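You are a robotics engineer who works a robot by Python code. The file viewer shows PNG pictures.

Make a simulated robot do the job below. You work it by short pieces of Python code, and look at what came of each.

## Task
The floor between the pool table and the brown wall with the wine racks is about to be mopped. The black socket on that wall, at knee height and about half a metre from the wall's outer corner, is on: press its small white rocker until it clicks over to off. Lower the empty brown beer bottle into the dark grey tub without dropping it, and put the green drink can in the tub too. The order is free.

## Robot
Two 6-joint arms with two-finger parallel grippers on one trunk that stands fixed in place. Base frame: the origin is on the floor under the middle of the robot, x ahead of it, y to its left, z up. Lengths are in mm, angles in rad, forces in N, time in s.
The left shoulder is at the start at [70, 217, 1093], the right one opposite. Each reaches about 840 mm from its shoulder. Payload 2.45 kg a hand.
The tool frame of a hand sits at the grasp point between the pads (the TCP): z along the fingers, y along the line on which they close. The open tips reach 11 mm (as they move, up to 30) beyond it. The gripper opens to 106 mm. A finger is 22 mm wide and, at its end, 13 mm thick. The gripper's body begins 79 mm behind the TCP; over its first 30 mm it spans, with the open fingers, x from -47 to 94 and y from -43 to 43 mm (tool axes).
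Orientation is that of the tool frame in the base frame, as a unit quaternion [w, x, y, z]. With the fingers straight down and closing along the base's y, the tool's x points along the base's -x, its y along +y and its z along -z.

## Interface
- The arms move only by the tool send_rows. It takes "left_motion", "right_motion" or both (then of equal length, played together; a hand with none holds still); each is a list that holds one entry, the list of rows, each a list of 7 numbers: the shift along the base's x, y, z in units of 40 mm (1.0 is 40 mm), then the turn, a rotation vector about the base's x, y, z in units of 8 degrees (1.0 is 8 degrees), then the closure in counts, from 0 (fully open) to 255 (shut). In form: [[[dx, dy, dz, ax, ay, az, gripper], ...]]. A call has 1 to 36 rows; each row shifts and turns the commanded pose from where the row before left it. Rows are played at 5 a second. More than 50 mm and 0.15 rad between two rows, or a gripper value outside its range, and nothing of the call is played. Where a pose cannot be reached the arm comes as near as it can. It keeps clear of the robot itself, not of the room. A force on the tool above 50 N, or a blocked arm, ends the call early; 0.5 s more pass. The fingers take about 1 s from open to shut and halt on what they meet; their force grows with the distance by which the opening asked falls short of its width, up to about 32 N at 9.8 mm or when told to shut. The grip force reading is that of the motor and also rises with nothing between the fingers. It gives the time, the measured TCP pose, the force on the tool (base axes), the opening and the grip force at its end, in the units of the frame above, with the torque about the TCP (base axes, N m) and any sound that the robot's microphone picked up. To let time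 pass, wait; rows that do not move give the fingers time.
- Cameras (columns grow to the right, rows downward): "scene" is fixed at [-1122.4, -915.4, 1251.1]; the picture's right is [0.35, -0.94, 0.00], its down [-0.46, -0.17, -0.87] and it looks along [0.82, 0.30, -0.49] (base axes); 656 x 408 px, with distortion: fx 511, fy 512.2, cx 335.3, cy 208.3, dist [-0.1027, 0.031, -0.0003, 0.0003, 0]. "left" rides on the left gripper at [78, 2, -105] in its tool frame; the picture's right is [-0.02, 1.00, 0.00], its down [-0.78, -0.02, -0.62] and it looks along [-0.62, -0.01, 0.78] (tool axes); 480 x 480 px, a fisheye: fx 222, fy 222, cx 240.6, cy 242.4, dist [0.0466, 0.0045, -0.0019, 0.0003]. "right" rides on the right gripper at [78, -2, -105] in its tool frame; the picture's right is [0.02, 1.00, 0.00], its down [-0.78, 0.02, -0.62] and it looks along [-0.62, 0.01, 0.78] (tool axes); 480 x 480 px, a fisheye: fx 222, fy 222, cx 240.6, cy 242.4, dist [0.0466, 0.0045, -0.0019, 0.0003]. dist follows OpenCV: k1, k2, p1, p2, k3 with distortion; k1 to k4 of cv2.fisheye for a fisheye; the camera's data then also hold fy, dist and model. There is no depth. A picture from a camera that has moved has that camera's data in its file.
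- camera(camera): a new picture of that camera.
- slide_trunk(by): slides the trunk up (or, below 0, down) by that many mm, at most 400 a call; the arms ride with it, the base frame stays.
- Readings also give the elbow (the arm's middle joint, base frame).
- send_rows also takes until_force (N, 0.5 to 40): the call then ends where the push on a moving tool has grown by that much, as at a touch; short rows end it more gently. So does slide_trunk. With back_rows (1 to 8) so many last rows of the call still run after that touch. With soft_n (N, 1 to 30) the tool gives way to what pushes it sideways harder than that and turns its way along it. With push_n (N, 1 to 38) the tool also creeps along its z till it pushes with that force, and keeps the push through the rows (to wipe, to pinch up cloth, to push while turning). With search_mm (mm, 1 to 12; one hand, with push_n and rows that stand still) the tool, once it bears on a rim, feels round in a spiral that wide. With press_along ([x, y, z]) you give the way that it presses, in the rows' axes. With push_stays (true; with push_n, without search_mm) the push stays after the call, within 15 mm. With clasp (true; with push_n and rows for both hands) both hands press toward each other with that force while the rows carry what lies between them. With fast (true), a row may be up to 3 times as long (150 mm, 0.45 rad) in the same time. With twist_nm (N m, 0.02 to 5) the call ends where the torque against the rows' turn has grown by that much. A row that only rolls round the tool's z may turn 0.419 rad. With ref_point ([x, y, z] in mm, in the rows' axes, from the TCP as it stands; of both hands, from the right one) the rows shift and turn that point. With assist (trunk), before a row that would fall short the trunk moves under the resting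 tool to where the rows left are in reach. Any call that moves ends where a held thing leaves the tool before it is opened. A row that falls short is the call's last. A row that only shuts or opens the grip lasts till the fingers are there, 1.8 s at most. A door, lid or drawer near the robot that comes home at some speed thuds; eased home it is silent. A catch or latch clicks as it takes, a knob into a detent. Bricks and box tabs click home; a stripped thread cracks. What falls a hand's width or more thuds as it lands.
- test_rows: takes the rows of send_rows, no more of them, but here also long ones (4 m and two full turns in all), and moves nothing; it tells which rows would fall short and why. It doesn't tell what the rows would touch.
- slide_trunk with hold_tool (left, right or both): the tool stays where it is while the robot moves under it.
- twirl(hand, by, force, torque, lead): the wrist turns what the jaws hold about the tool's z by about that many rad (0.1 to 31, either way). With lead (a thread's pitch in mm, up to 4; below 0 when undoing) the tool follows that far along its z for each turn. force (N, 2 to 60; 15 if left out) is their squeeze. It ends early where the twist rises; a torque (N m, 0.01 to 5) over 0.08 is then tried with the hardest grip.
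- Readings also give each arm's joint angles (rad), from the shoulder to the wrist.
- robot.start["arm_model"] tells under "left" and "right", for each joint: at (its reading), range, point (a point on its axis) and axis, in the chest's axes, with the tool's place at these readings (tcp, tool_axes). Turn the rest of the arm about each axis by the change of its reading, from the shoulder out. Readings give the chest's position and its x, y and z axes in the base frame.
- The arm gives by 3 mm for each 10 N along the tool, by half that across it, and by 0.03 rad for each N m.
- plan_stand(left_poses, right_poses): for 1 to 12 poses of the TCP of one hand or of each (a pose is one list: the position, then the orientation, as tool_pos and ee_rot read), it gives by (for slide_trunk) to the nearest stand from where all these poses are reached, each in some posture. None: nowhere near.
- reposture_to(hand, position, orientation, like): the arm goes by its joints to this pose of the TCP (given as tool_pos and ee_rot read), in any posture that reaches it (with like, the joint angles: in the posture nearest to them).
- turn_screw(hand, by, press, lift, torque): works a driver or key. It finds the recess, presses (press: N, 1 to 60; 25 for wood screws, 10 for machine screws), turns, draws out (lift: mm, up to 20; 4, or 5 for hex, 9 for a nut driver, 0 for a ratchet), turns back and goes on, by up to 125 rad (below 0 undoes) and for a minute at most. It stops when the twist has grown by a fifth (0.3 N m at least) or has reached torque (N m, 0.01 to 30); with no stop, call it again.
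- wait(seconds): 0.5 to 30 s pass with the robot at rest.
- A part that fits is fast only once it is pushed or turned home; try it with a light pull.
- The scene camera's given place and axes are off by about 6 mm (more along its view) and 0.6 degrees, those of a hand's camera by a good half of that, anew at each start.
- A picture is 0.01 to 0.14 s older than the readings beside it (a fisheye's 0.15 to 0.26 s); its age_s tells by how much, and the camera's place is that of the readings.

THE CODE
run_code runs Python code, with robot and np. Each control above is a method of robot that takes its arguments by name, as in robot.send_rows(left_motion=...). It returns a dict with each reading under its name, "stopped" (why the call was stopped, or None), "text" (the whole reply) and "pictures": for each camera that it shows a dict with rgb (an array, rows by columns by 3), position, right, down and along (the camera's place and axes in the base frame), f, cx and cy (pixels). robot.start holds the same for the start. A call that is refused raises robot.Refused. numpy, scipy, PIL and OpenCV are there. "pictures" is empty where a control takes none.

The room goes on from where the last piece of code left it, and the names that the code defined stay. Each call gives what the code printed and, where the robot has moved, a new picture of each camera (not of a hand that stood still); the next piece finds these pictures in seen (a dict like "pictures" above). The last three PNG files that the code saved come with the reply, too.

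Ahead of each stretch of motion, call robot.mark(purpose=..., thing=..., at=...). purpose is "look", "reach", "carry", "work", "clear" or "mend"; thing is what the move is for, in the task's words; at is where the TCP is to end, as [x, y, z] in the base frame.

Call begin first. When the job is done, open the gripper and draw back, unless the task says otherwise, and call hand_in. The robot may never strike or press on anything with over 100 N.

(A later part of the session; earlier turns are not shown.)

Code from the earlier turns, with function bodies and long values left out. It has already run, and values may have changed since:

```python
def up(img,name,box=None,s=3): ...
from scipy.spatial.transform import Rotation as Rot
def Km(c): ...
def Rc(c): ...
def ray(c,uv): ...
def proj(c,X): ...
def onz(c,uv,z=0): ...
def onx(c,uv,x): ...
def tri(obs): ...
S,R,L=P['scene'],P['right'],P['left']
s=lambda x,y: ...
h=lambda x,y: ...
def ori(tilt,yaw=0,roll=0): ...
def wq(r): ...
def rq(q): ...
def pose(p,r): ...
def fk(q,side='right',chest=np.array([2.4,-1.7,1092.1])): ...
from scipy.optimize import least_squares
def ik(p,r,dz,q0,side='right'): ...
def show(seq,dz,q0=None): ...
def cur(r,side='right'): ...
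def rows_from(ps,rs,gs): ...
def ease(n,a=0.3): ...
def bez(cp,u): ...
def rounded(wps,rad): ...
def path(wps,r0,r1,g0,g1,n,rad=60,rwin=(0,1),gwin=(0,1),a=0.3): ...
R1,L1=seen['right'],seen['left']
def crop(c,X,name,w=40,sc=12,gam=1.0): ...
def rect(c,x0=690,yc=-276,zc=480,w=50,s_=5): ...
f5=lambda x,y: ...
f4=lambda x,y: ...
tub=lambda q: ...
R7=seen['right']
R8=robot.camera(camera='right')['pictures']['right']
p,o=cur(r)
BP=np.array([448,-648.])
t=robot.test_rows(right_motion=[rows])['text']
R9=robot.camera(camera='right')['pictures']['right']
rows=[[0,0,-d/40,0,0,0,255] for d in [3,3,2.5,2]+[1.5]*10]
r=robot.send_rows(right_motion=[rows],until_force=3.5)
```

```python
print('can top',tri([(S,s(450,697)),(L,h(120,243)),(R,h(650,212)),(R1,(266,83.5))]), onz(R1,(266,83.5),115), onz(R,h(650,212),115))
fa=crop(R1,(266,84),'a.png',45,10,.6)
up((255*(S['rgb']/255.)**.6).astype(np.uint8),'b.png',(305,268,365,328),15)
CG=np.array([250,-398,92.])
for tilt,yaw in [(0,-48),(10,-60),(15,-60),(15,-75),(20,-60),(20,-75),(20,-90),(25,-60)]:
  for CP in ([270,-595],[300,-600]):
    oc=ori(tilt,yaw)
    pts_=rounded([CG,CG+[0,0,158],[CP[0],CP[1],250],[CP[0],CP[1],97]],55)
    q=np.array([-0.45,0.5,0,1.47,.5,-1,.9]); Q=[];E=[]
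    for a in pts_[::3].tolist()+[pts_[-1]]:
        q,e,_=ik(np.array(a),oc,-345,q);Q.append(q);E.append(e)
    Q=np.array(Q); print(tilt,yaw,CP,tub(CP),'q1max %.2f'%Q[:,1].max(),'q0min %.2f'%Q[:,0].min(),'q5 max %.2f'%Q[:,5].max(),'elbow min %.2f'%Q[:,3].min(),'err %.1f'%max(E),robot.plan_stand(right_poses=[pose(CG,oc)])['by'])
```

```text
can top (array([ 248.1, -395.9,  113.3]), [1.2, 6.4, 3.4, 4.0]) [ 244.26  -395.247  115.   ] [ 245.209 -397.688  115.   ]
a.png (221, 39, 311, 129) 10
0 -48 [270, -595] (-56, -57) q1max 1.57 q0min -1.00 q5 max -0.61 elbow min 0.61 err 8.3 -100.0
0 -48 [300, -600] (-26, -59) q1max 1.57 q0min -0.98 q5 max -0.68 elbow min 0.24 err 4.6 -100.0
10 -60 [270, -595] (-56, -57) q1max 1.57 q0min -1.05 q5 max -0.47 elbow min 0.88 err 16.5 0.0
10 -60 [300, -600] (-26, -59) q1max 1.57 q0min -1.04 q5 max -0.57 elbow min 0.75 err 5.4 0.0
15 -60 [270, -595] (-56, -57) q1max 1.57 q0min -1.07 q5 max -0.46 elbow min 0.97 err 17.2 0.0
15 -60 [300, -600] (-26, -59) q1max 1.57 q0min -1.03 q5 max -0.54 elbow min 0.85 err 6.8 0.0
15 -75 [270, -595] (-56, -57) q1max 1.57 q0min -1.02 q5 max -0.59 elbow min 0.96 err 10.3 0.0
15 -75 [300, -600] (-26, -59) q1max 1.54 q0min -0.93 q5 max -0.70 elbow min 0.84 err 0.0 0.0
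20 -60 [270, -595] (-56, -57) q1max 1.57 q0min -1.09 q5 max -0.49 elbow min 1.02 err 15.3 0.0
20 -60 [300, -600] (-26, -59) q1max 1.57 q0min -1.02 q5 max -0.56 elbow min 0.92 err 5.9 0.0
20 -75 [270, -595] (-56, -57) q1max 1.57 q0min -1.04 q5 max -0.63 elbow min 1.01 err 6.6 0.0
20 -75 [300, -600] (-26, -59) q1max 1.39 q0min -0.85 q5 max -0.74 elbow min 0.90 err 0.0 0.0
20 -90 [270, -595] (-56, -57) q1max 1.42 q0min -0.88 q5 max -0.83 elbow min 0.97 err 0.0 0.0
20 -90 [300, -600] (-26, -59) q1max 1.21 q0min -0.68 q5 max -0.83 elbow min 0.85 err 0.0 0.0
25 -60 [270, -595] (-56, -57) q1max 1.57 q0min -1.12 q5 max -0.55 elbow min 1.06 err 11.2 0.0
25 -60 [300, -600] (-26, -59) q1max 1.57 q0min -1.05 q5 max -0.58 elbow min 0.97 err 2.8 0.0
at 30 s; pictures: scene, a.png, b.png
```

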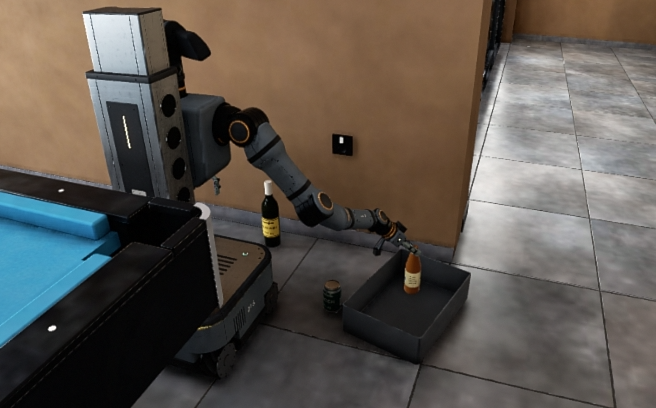

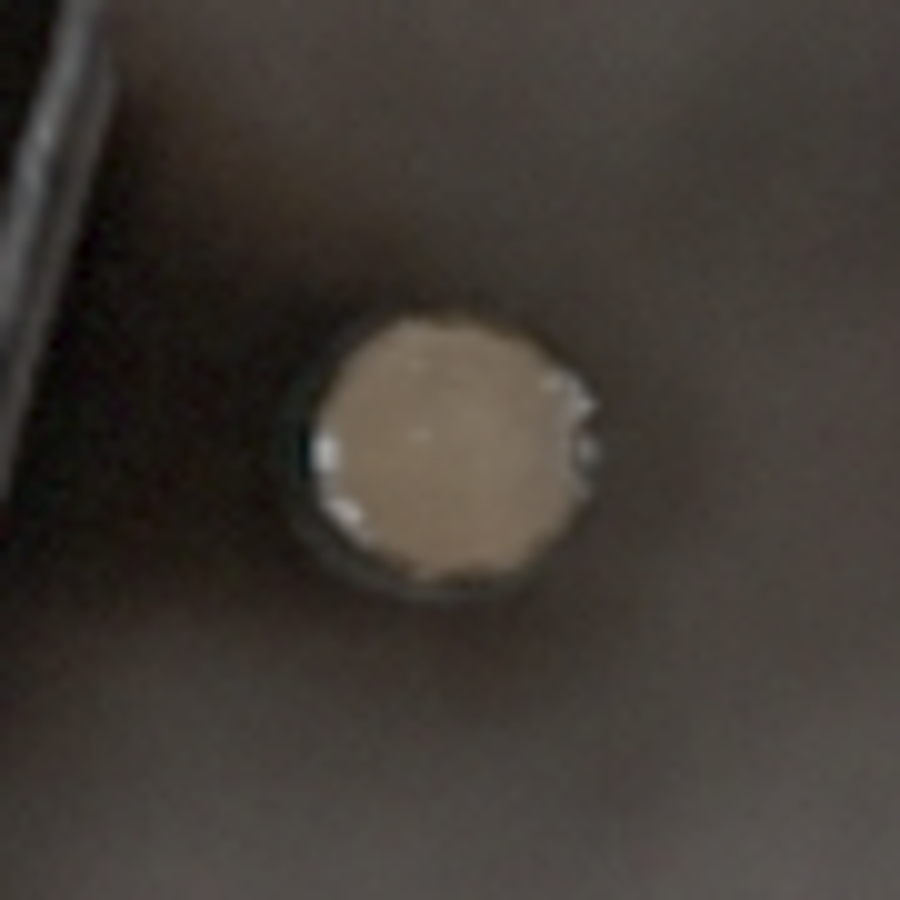

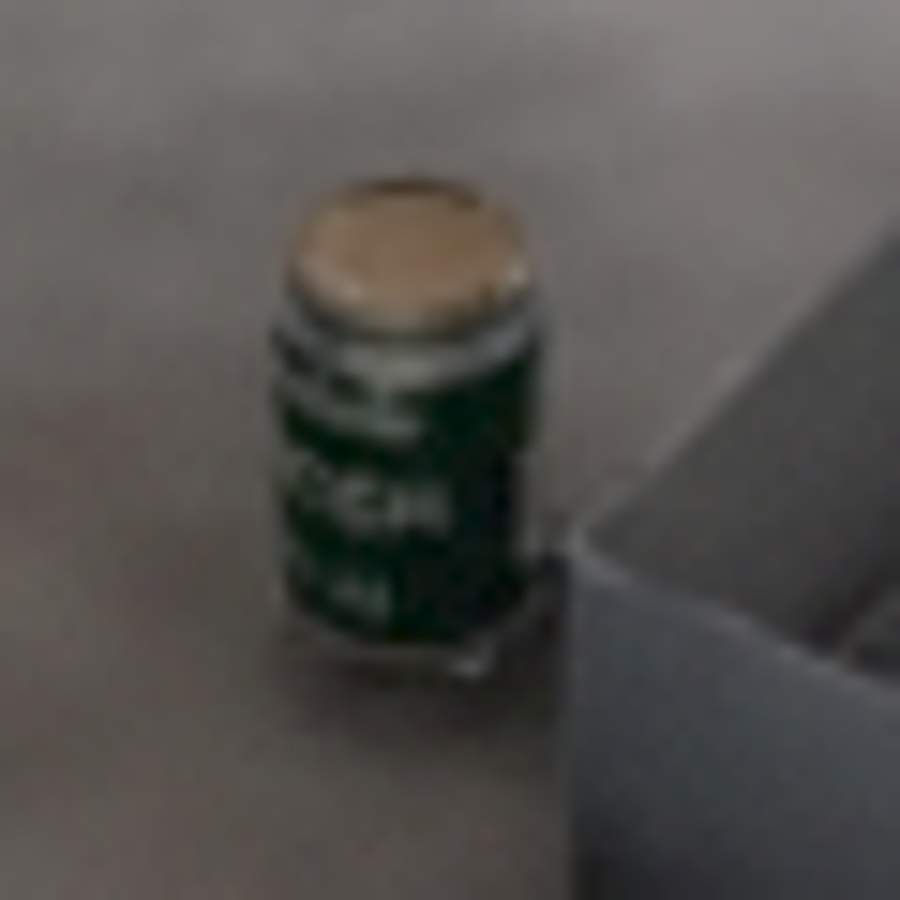

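```python
p,o=cur(r); oc=ori(15,-92); zc=oc.apply([0,0,1]); CG=np.array([248,-396,92.]); PRE=CG-zc*75
rows,ps,rs=path([p,p-o.apply([0,0,1])*75,[335,-470,245],CG-zc*135,PRE],o,oc,120,0,18,rad=[35,60,45],rwin=(.12,.8),gwin=(0,.5))
q=np.array(r['right_joint angles'])
for a,b in list(zip(ps,rs)):
    q,e,pts=ik(a,b,-345,q); print(a.round(),tub(a),q,round(e,1),pts[3].round())
rows2,ps2,rs2=path([PRE,CG],oc,oc,0,0,6)
print(robot.test_rows(right_motion=[rows+rows2])['text'])
rows3,ps3,rs3=path([CG,[255,-396,248],[310,-500,248],[295,-603,248],[290,-603,97]],oc,ori(15,-100),0,0,20,rad=[55,40,45])
for a,b in list(zip(ps3,rs3)):
    q,e,pts=ik(a,b,-345,q); print(a.round(),tub(a),q,round(e,1),pts[3].round())
print('pool table corner', [onz(S,(205,207),z).round() for z in (750,800,850)])
```

```text
len 400, max step 28.4 mm, 0.096 rad
[ 441. -638.  204.] (120, -58) [-0.08   0.693  0.     1.064  0.043 -0.505  1.04 ] 0.0 [  82. -407.  518.]
[ 439. -636.  207.] (118, -60) [-0.101  0.701  0.     1.095  0.042 -0.52   1.057] 0.0 [  77. -409.  519.]
[ 433. -630.  215.] (110, -64) [-0.16   0.728  0.     1.179  0.039 -0.559  1.107] 0.0 [  64. -415.  524.]
[ 424. -620.  229.] (99, -72) [-0.248  0.774  0.     1.3    0.037 -0.614  1.186] 0.0 [  47. -425.  535.]
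[ 412. -606.  244.] (84, -82) [-0.341  0.836  0.     1.439  0.061 -0.707  1.288] 0.0 [  32. -438.  550.]
[ 398. -585.  253.] (65, -99) [-0.408  0.881  0.     1.564  0.111 -0.834  1.392] 0.0 [  23. -447.  563.]
[ 384. -560.  253.] (45, -119) [-0.439  0.879  0.     1.65   0.14  -0.945  1.466] 0.0 [  17. -446.  564.]
[ 370. -535.  251.] (26, -140) [-0.456  0.857  0.     1.719  0.163 -1.046  1.526] 0.0 [  11. -442.  560.]
[ 357. -510.  249.] (6, -160) [-0.467  0.827  0.     1.779  0.184 -1.138  1.582] 0.0 [   6. -436.  555.]
[ 342. -486.  246.] (-14, -180) [-0.478  0.794  0.     1.831  0.204 -1.221  1.639] 0.0 [   1. -430.  549.]
[ 327. -463.  242.] (-35, -199) [-0.491  0.758  0.     1.876  0.224 -1.292  1.697] 0.0 [  -5. -422.  543.]
[ 311. -440.  239.] (-57, -217) [-0.507  0.722  0.     1.915  0.245 -1.351  1.758] 0.0 [ -12. -414.  538.]
[ 294. -417.  234.] (-79, -234) [-0.528  0.687  0.     1.949  0.267 -1.397  1.821] 0.0 [ -20. -406.  534.]
[ 276. -395.  230.] (-101, -251) [-0.551  0.651  0.     1.979  0.29  -1.433  1.883] 0.0 [ -28. -398.  531.]
[ 260. -376.  219.] (-122, -265) [-0.583  0.567  0.     1.996  0.223 -1.434  1.878] 0.0 [ -43. -377.  522.]
[ 251. -370.  199.] (-132, -269) [-0.589  0.486  0.     1.95   0.154 -1.389  1.84 ] 0.0 [ -51. -356.  513.]
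[ 249. -372.  180.] (-133, -266) [-0.573  0.451  0.     1.883  0.128 -1.34   1.813] 0.0 [ -49. -347.  507.]
[ 249. -376.  168.] (-133, -263) [-0.558  0.435  0.     1.836  0.119 -1.308  1.798] 0.0 [ -47. -343.  503.]
[ 249. -377.  164.] (-133, -262) [-0.553  0.43   0.     1.82   0.116 -1.297  1.793] 0.0 [ -46. -341.  502.]
len 75, max step 15.7 mm, 0.000 rad
every row is in reach
len 489, max step 31.2 mm, 0.009 rad
[ 248. -396.   92.] (-128, -243) [-0.429  0.353  0.     1.488  0.072 -1.086  1.714] 0.0 [ -18. -320.  482.]
[ 248. -396.   96.] (-128, -243) [-0.437  0.359  0.     1.507  0.077 -1.098  1.719] 0.0 [ -20. -322.  483.]
[ 249. -396.  108.] (-128, -244) [-0.458  0.379  0.     1.561  0.092 -1.132  1.733] 0.0 [ -25. -328.  487.]
[ 250. -396.  127.] (-127, -244) [-0.489  0.414  0.     1.642  0.119 -1.184  1.758] 0.0 [ -31. -337.  493.]
[ 251. -396.  152.] (-126, -244) [-0.527  0.467  0.     1.742  0.158 -1.248  1.798] 0.0 [ -37. -351.  503.]
[ 252. -396.  181.] (-124, -244) [-0.566  0.542  0.     1.849  0.213 -1.315  1.856] 0.0 [ -41. -371.  517.]
[ 254. -398.  211.] (-122, -243) [-0.603  0.649  0.     1.952  0.293 -1.372  1.937] 0.0 [ -39. -397.  536.]
[ 263. -411.  237.] (-110, -232) [-0.622  0.812  0.     2.001  0.422 -1.381  2.03 ] 0.0 [ -25. -433.  564.]
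[ 277. -437.  248.] (-90, -211) [-0.606  0.94   0.     1.961  0.541 -1.338  2.061] 0.0 [  -5. -458.  587.]
[ 291. -464.  248.] (-69, -188) [-0.562  0.988  0.     1.876  0.612 -1.3    2.02 ] 0.0 [   8. -466.  594.]
[ 302. -494.  248.] (-51, -163) [-0.522  1.025  0.     1.786  0.675 -1.26   1.966] 0.0 [  19. -472.  599.]
[ 306. -525.  248.] (-40, -134) [-0.515  1.079  0.     1.701  0.748 -1.199  1.92 ] 0.0 [  27. -480.  611.]
[ 302. -556.  248.] (-35, -103) [-0.535  1.142  0.     1.622  0.83  -1.123  1.879] 0.0 [  33. -488.  627.]
[ 297. -585.  242.] (-32, -73) [-0.516  1.14   0.     1.52   0.871 -1.076  1.795] 0.0 [  35. -488.  626.]
[ 294. -602.  217.] (-31, -56) [-0.412  1.017  0.     1.385  0.8   -1.077  1.673] 0.0 [  35. -470.  593.]
[ 293. -603.  186.] (-32, -55) [-0.313  0.893  0.     1.263  0.703 -1.066  1.591] 0.0 [  41. -449.  561.]
[ 292. -603.  157.] (-33, -54) [-0.225  0.798  0.     1.135  0.628 -1.029  1.525] 0.0 [  53. -431.  539.]
[ 291. -603.  132.] (-34, -54) [-0.145  0.729  0.     1.005  0.574 -0.98   1.469] 0.0 [  68. -416.  524.]
[ 291. -603.  113.] (-34, -54) [-0.076  0.681  0.     0.886  0.538 -0.93   1.423] 0.0 [  83. -405.  515.]
[ 290. -603.  101.] (-35, -54) [-0.026  0.652  0.     0.799  0.518 -0.892  1.392] 0.0 [  94. -398.  511.]
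[ 290. -603.   97.] (-35, -54) [-0.007  0.643  0.     0.766  0.512 -0.877  1.38 ] 0.0 [  99. -396.  510.]
pool table corner [array([-374., -357.,  750.]), array([-449., -413.,  800.]), array([-523., -469.,  850.])]
at 30 s; pictures: scene
```

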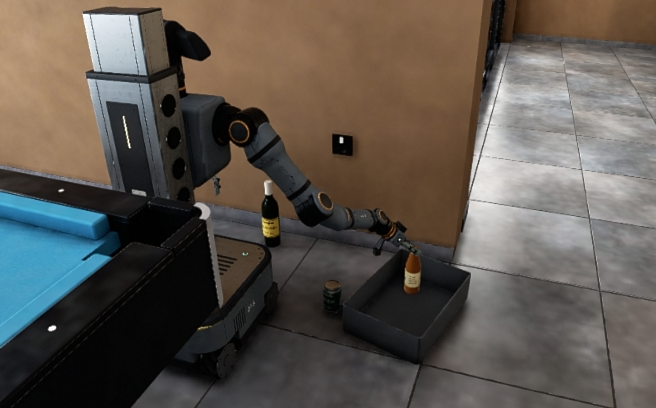

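```python
PRE=np.array([248,-390,165.])
rows,ps,rs=path([p,p-o.apply([0,0,1])*75,[335,-475,245],[250,-388,228],PRE],o,oc,125,0,18,rad=[35,60,50],rwin=(.14,.8),gwin=(0,.5))
t=robot.test_rows(right_motion=[rows])['text']; print(t); assert t.startswith('every row')
robot.mark(purpose='clear',thing='the empty brown beer bottle',at=[float(v) for v in p.round()])
r=robot.send_rows(right_motion=[[[0,0,0,0,0,0,180],[0,0,0,0,0,0,125]]]); print(r['right_width'],r['stopped'],[l for l in r['text'].split('\n') if 'heard' in l])
assert r['right_width']>48
robot.mark(purpose='reach',thing='the green drink can',at=[248,-396,92])
r=robot.send_rows(right_motion=[rows]); print(r['text'])
R10=robot.camera(camera='right')['pictures']['right']
fa=crop(R10,(240,200),'a.png',130,4.5,.6)
print(proj(R10,[248,-396,115]))
```

```text
len 383, max step 27.1 mm, 0.099 rad
every row is in reach
54.3 None []
clock: 36.4
left_tool_pos: [422.5, 217.4, 309.4]
left_ee_rot: [-0.001, 0.0, 1.0, 0.001]
left_ft_force: [0.1, -0.5, -0.4]
left_wrist_torque: [-0.02, -0.04, -0.01]
left_width: 105.8
left_gripper_force: 0.2
left_joint angles: [0.026, 0.0, 0.0, 1.869, -0.002, -1.897, 0.0]
left_elbow: [105.6, 217.8, 453.1]
right_tool_pos: [248.6, -389.7, 167.2]
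right_ee_rot: [0.09, 0.713, 0.689, -0.094]
right_ft_force: [-1.1, -0.4, -0.2]
right_wrist_torque: [0.01, 0.03, 0.0]
right_width: 106.0
right_gripper_force: 0.0
right_joint angles: [-0.557, 0.487, 0.0, 1.813, 0.166, -1.285, 1.806]
right_elbow: [-45.8, -355.2, 510.7]
right joints allow a turn about the tool's z of: [1.047, -4.712]
trunk travel left (down, up): [-222.0, 718.0]
chest position: [0.7, -0.4, 749.4]
chest axes: [[1.0, 0.0, -0.0014], [0.0, 1.0, 0.0006], [0.0014, -0.0006, 1.0]]
a.png (110, 70, 370, 330) 4.5
[238.487 187.512]
at 36 s; pictures: scene, right, a.png
```

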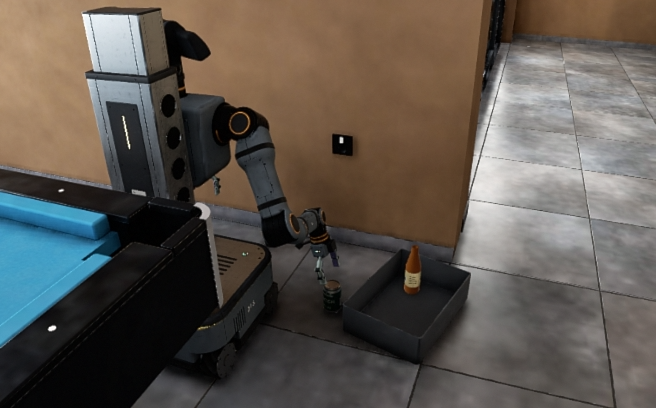

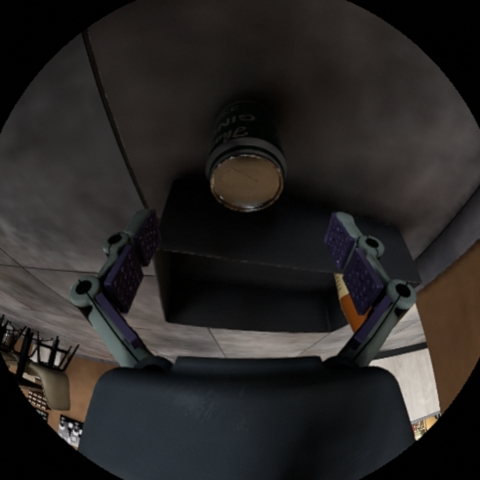

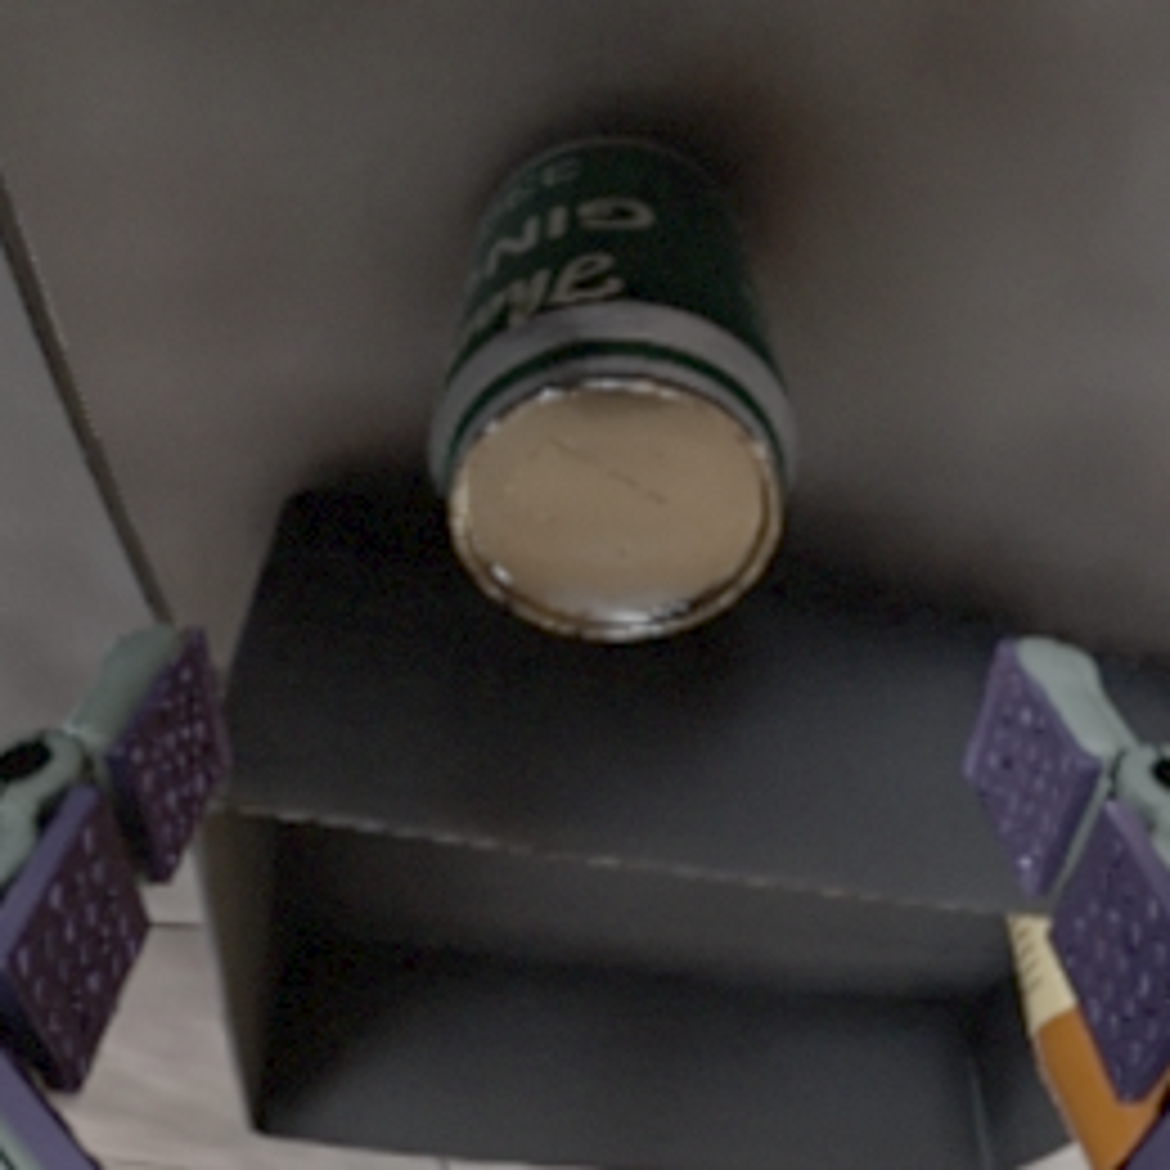

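```python
rim=[(447,505),(785,505),(612,372),(615,644),(490,412),(735,410),(500,605),(735,602)]
for z in (110,115):
    Pn=np.array([onz(R10,fa(*uv),z) for uv in rim])[:,:2]
    so=least_squares(lambda c:np.linalg.norm(Pn-c[:2],axis=1)-c[2],[250,-396,28]); print(z,so.x,so.fun)
print('foot',onz(R10,fa(610,137)))
print('tub rim',[ (onz(R10,fa(*uv),125).round(),tub(onz(R10,fa(*uv),125))) for uv in [(200,800),(600,860),(1000,910)]])
```

```text
110 [ 254.097 -398.071   30.131] [-0.545 -0.352  0.091  0.815  0.554  0.041 -0.406 -0.197]
115 [ 254.036 -394.061   29.044] [-0.526 -0.34   0.088  0.785  0.534  0.039 -0.391 -0.19 ]
foot [ 253.906 -364.431    0.   ]
tub rim [(array([ 161., -461.,  125.]), (-196, -158)), (array([ 251., -485.,  125.]), (-103, -158)), (array([ 358., -513.,  125.]), (8, -158))]
at 36 s; pictures: none, as the robot has not moved
```

```python
p,o=cur(r); CG=np.array([251.3,-393.5,90])
robot.mark(purpose='reach',thing='the green drink can',at=[251,-394,90])
rows,ps,rs=path([p,CG],o,oc,0,35,6,gwin=(.5,1))
rows+=[[0,0,0,0,0,0,80],[0,0,0,0,0,0,118]]
r=robot.send_rows(right_motion=[rows]); print(r['text'])
p,o=cur(r)
rows3,ps3,rs3=path([p,[258,-396,248],[312,-500,248],[293,-605,248],[288,-605,110]],o,Rot.from_euler('z',-6,degrees=True)*o,118,118,21,rad=[55,40,45])
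print(robot.test_rows(right_motion=[rows3+[[0,0,-.6,0,0,0,118]]])['text'])
```

```text
len 77, max step 16.2 mm, 0.000 rad
clock: 39.7
left_tool_pos: [422.5, 217.5, 309.4]
left_ee_rot: [-0.001, 0.0, 1.0, 0.001]
left_ft_force: [-0.2, 0.2, 0.9]
left_mean force: [0.08, -0.21, 0.07]
left_wrist_torque: [0.0, 0.01, -0.02]
left_width: 105.8
left_gripper_force: 0.0
left_joint angles: [0.026, 0.0, 0.0, 1.869, -0.002, -1.897, 0.0]
left_elbow: [105.6, 217.8, 453.1]
right_tool_pos: [251.1, -392.8, 90.0]
right_ee_rot: [0.09, 0.713, 0.689, -0.095]
right_ft_force: [-0.4, 0.0, 1.7]
right_mean force: [0.01, 0.44, 0.61]
right_wrist_torque: [0.04, 0.03, 0.01]
right_width: 64.4
right_gripper_force: 19.5
right_joint angles: [-0.412, 0.342, 0.0, 1.473, 0.061, -1.086, 1.71]
right_elbow: [-16.2, -318.1, 481.3]
right joints allow a turn about the tool's z of: [1.222, -4.712]
trunk travel left (down, up): [-222.0, 718.0]
chest position: [0.6, -0.2, 749.4]
chest axes: [[1.0, 0.0, -0.0014], [0.0, 1.0, 0.0004], [0.0014, -0.0004, 1.0]]
len 481, max step 29.2 mm, 0.006 rad
every row is in reach
at 40 s; pictures: scene, right
```

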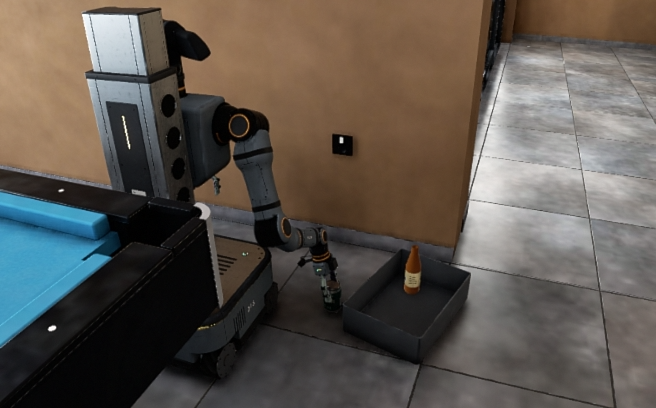

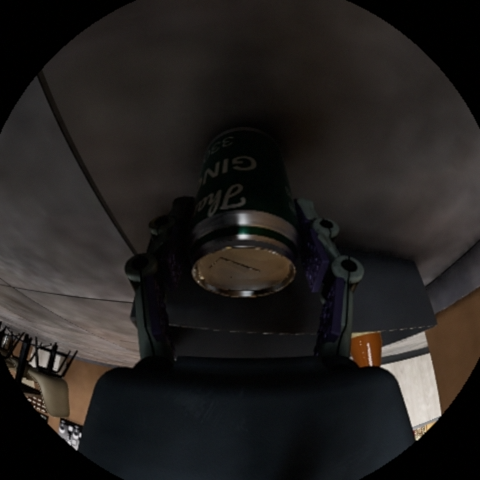

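```python
R11=seen['right']
robot.mark(purpose='carry',thing='the green drink can',at=[288,-605,94])
r=robot.send_rows(right_motion=[rows3]); print(r['text'])
R12=robot.camera(camera='right')['pictures']['right']; S2=robot.camera(camera='scene')['pictures']['scene']
up((255*(np.hstack([R11['rgb'][60:330,130:360],R12['rgb'][60:330,130:360]])/255.)**.6).astype(np.uint8),'a.png',None,2.5)
up((255*(S2['rgb']/255.)**.7).astype(np.uint8),'b.png',(280,190,490,380),4.5)
```

```text
clock: 44.8
left_tool_pos: [422.6, 217.2, 309.5]
left_ee_rot: [-0.001, 0.0, 1.0, 0.001]
left_ft_force: [0.0, -0.1, -0.1]
left_wrist_torque: [-0.02, 0.0, 0.01]
left_width: 105.8
left_gripper_force: 0.0
left_joint angles: [0.026, 0.0, 0.0, 1.871, -0.002, -1.897, 0.0]
left_elbow: [107.2, 217.9, 451.8]
right_tool_pos: [287.7, -606.3, 107.6]
right_ee_rot: [0.084, 0.749, 0.65, -0.097]
right_ft_force: [0.7, 0.5, 0.4]
right_wrist_torque: [-0.01, -0.01, 0.01]
right_width: 64.4
right_gripper_force: 19.6
right_joint angles: [-0.068, 0.681, 0.0, 0.855, 0.552, -0.899, 1.372]
right_elbow: [84.7, -401.6, 515.1]
right joints allow a turn about the tool's z of: [1.571, -4.363]
trunk travel left (down, up): [-222.0, 718.0]
chest position: [1.0, -0.8, 749.4]
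chest axes: [[1.0, 0.0, -0.0018], [0.0, 1.0, 0.0012], [0.0018, -0.0012, 1.0]]
at 45 s; pictures: scene, right, a.png, b.png
```

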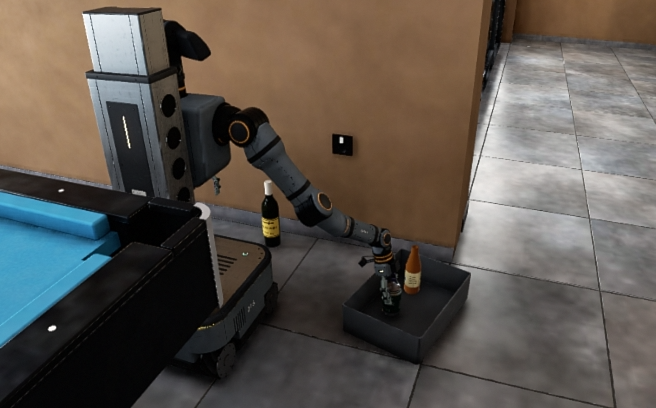

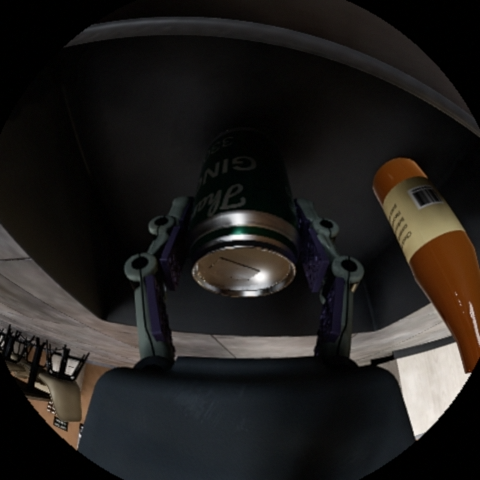

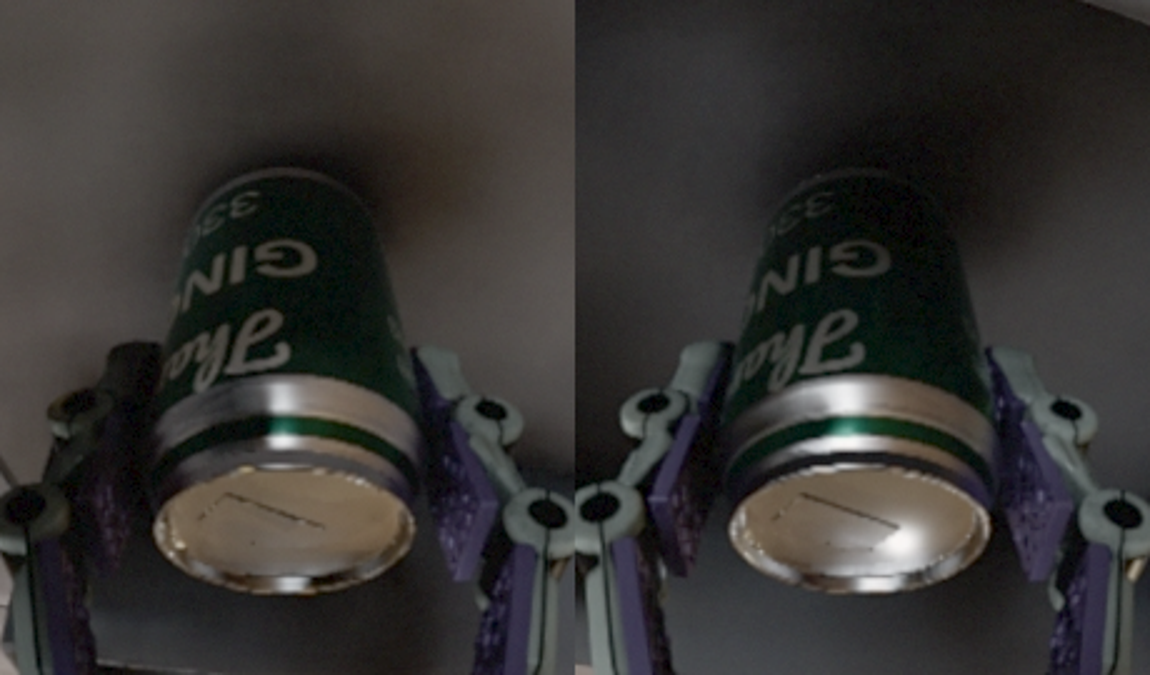

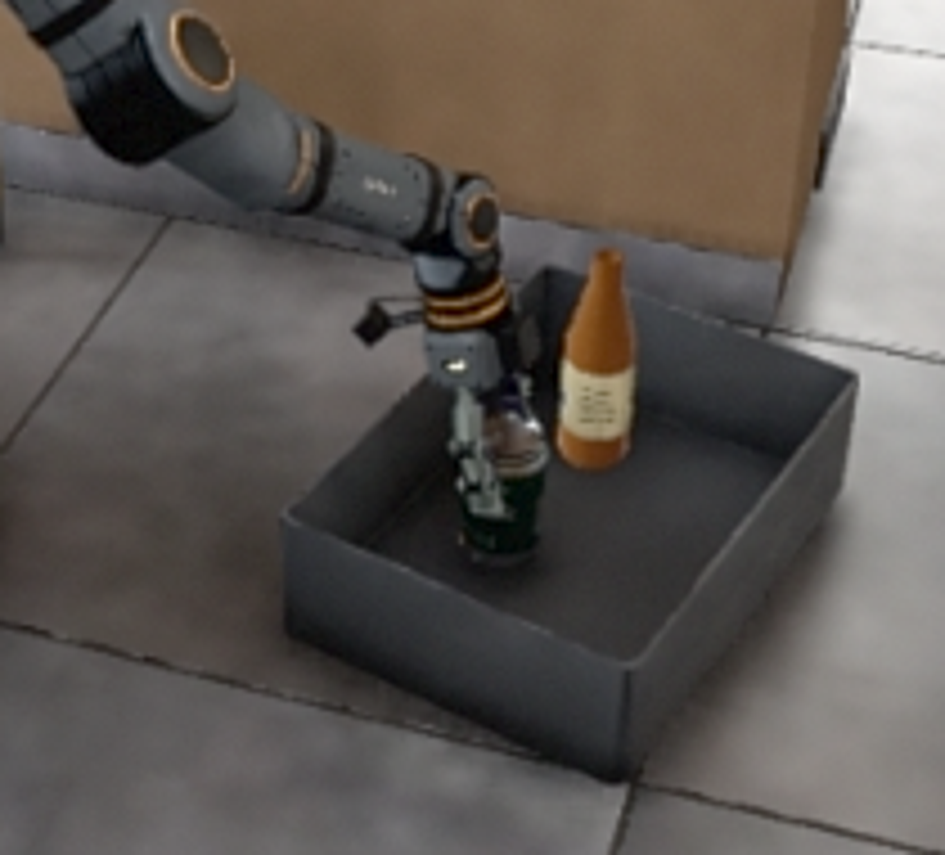

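```python
rows=[[0,0,-d/40,0,0,0,118] for d in [3,3,2]+[1.5]*9]
r=robot.send_rows(right_motion=[rows],until_force=3); print(r['text'])
p,o=cur(r)
rowsb,ps,rs=path([p,p+[0,20,110],[320,-470,290]],o,o,35,0,11,rad=50,gwin=(.1,.6))
print(robot.test_rows(right_motion=[rowsb])['text'])
q=np.array(r['right_joint angles'])
for a,b in list(zip(ps,rs)):
    q,e,pts=ik(a,b,-345,q); print(a.round(),q,round(e,1))
```

```text
clock: 47.3
left_tool_pos: [422.5, 217.3, 309.4]
left_ee_rot: [-0.001, 0.0, 1.0, 0.001]
left_ft_force: [-0.5, 0.8, -0.7]
left_wrist_torque: [0.0, -0.02, 0.01]
left_width: 105.8
left_gripper_force: 0.0
left_joint angles: [0.026, 0.0, 0.0, 1.871, -0.002, -1.897, 0.0]
left_elbow: [107.2, 217.9, 451.8]
right_tool_pos: [287.5, -606.6, 94.7]
right_ee_rot: [0.084, 0.749, 0.65, -0.098]
right_ft_force: [-0.9, 0.0, 1.7]
right_wrist_torque: [-0.04, -0.01, -0.05]
right_width: 64.4
right_gripper_force: 19.8
right_joint angles: [-0.005, 0.648, 0.0, 0.749, 0.527, -0.855, 1.33]
right_elbow: [98.1, -396.1, 510.7]
right joints allow a turn about the tool's z of: [1.571, -4.189]
trunk travel left (down, up): [-222.0, 718.0]
chest position: [0.9, -0.6, 749.3]
chest axes: [[1.0, 0.0, -0.0017], [0.0, 1.0, 0.0009], [0.0017, -0.0009, 1.0]]
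stopped in row 10 (right hand): the force on the tool changed by as much as was asked; the commanded pose now lies on the row's line, as far along as the tool got
len 255, max step 29.5 mm, 0.000 rad
every row is in reach
[ 288. -607.   95.] [-0.002  0.645  0.     0.74   0.528 -0.854  1.326] 0.0
[ 288. -605.  102.] [-0.039  0.66   0.     0.805  0.537 -0.882  1.354] 0.0
[ 288. -602.  121.] [-0.127  0.706  0.     0.955  0.564 -0.945  1.424] 0.0
[ 288. -597.  148.] [-0.23   0.777  0.     1.127  0.612 -1.011  1.512] 0.0
[ 288. -590.  176.] [-0.329  0.865  0.     1.284  0.672 -1.06   1.607] 0.0
[ 291. -577.  202.] [-0.416  0.954  0.     1.426  0.723 -1.098  1.713] 0.0
[ 295. -558.  224.] [-0.478  1.029  0.     1.551  0.755 -1.134  1.819] 0.0
[ 302. -535.  242.] [-0.509  1.073  0.     1.657  0.763 -1.181  1.91 ] 0.0
[ 308. -512.  259.] [-0.519  1.104  0.     1.752  0.764 -1.236  1.987] 0.0
[ 314. -491.  275.] [-0.512  1.116  0.     1.832  0.76  -1.299  2.044] 0.0
[ 318. -475.  286.] [-0.497  1.112  0.     1.884  0.753 -1.351  2.075] 0.0
[ 320. -470.  290.] [-0.489  1.108  0.     1.901  0.749 -1.372  2.084] 0.0
at 47 s; pictures: scene, right
```

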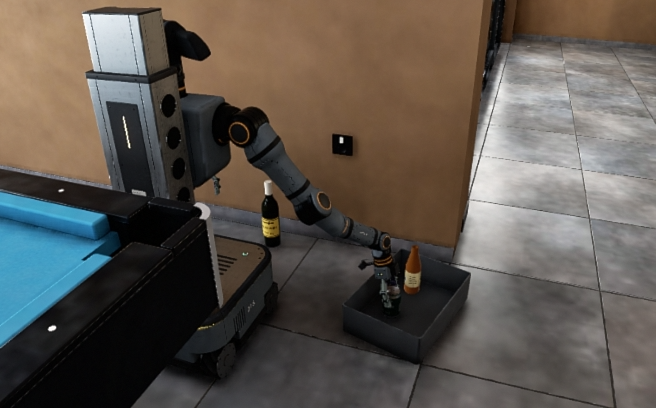

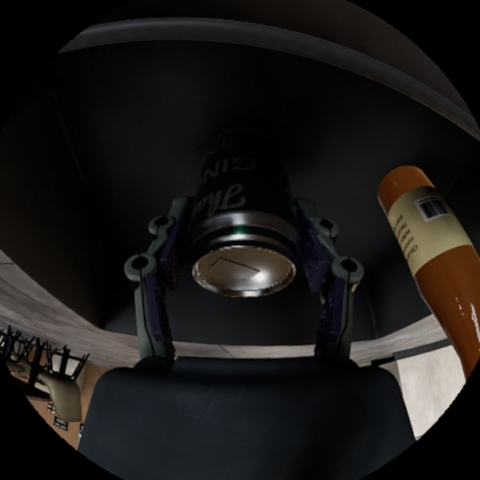

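```python
robot.mark(purpose='clear',thing='the green drink can',at=[320,-470,290])
r=robot.send_rows(right_motion=[[[0,0,0,0,0,0,35]]+rowsb]); print(r['text'])
S3=robot.camera(camera='scene')['pictures']['scene']
up((255*(np.hstack([S['rgb'][120:380,240:490],S3['rgb'][120:380,240:490]])/255.)**.7).astype(np.uint8),'b.png',None,3)
```

```text
clock: 50.6
left_tool_pos: [422.5, 217.2, 309.5]
left_ee_rot: [-0.001, 0.0, 1.0, 0.001]
left_ft_force: [0.4, 0.4, 0.7]
left_wrist_torque: [-0.02, -0.01, 0.02]
left_width: 105.8
left_gripper_force: 0.0
left_joint angles: [0.026, 0.0, 0.0, 1.871, -0.002, -1.897, 0.0]
left_elbow: [106.7, 214.6, 453.9]
right_tool_pos: [320.3, -468.7, 289.0]
right_ee_rot: [0.084, 0.749, 0.65, -0.098]
right_ft_force: [-0.1, 0.2, 0.1]
right_wrist_torque: [-0.04, -0.01, 0.02]
right_width: 104.3
right_gripper_force: 0.0
right_joint angles: [-0.49, 1.108, 0.0, 1.904, 0.744, -1.372, 2.086]
right_elbow: [33.8, -484.4, 615.2]
right joints allow a turn about the tool's z of: [0.873, -5.061]
trunk travel left (down, up): [-222.0, 718.0]
chest position: [0.9, -0.7, 749.4]
chest axes: [[1.0, 0.0, -0.0018], [0.0, 1.0, 0.0011], [0.0018, -0.0011, 1.0]]
at 51 s; pictures: scene, right, b.png
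```

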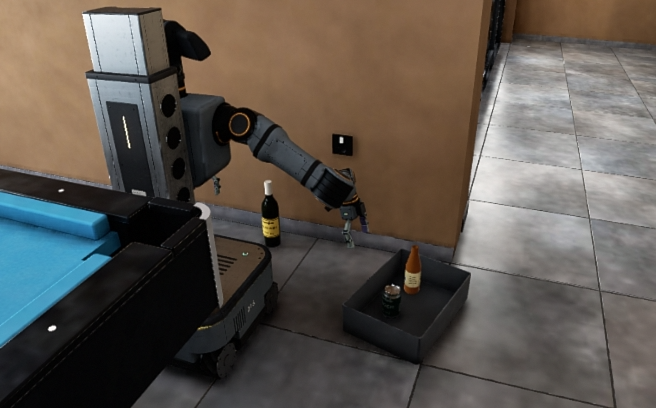

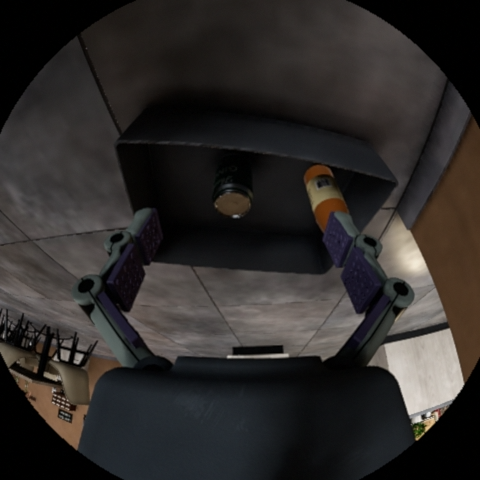

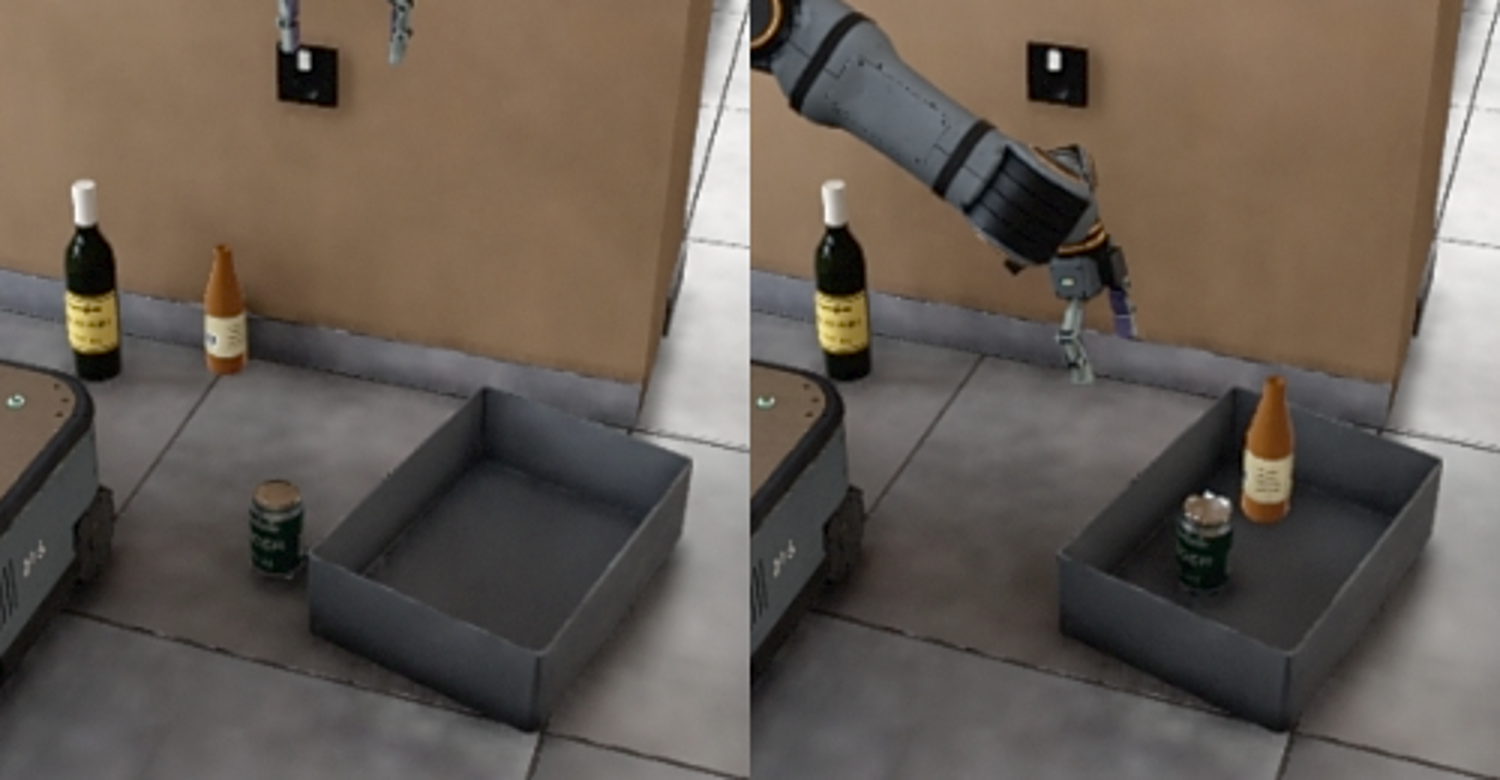

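Request:
hand_in()

```text
Handed in.
```

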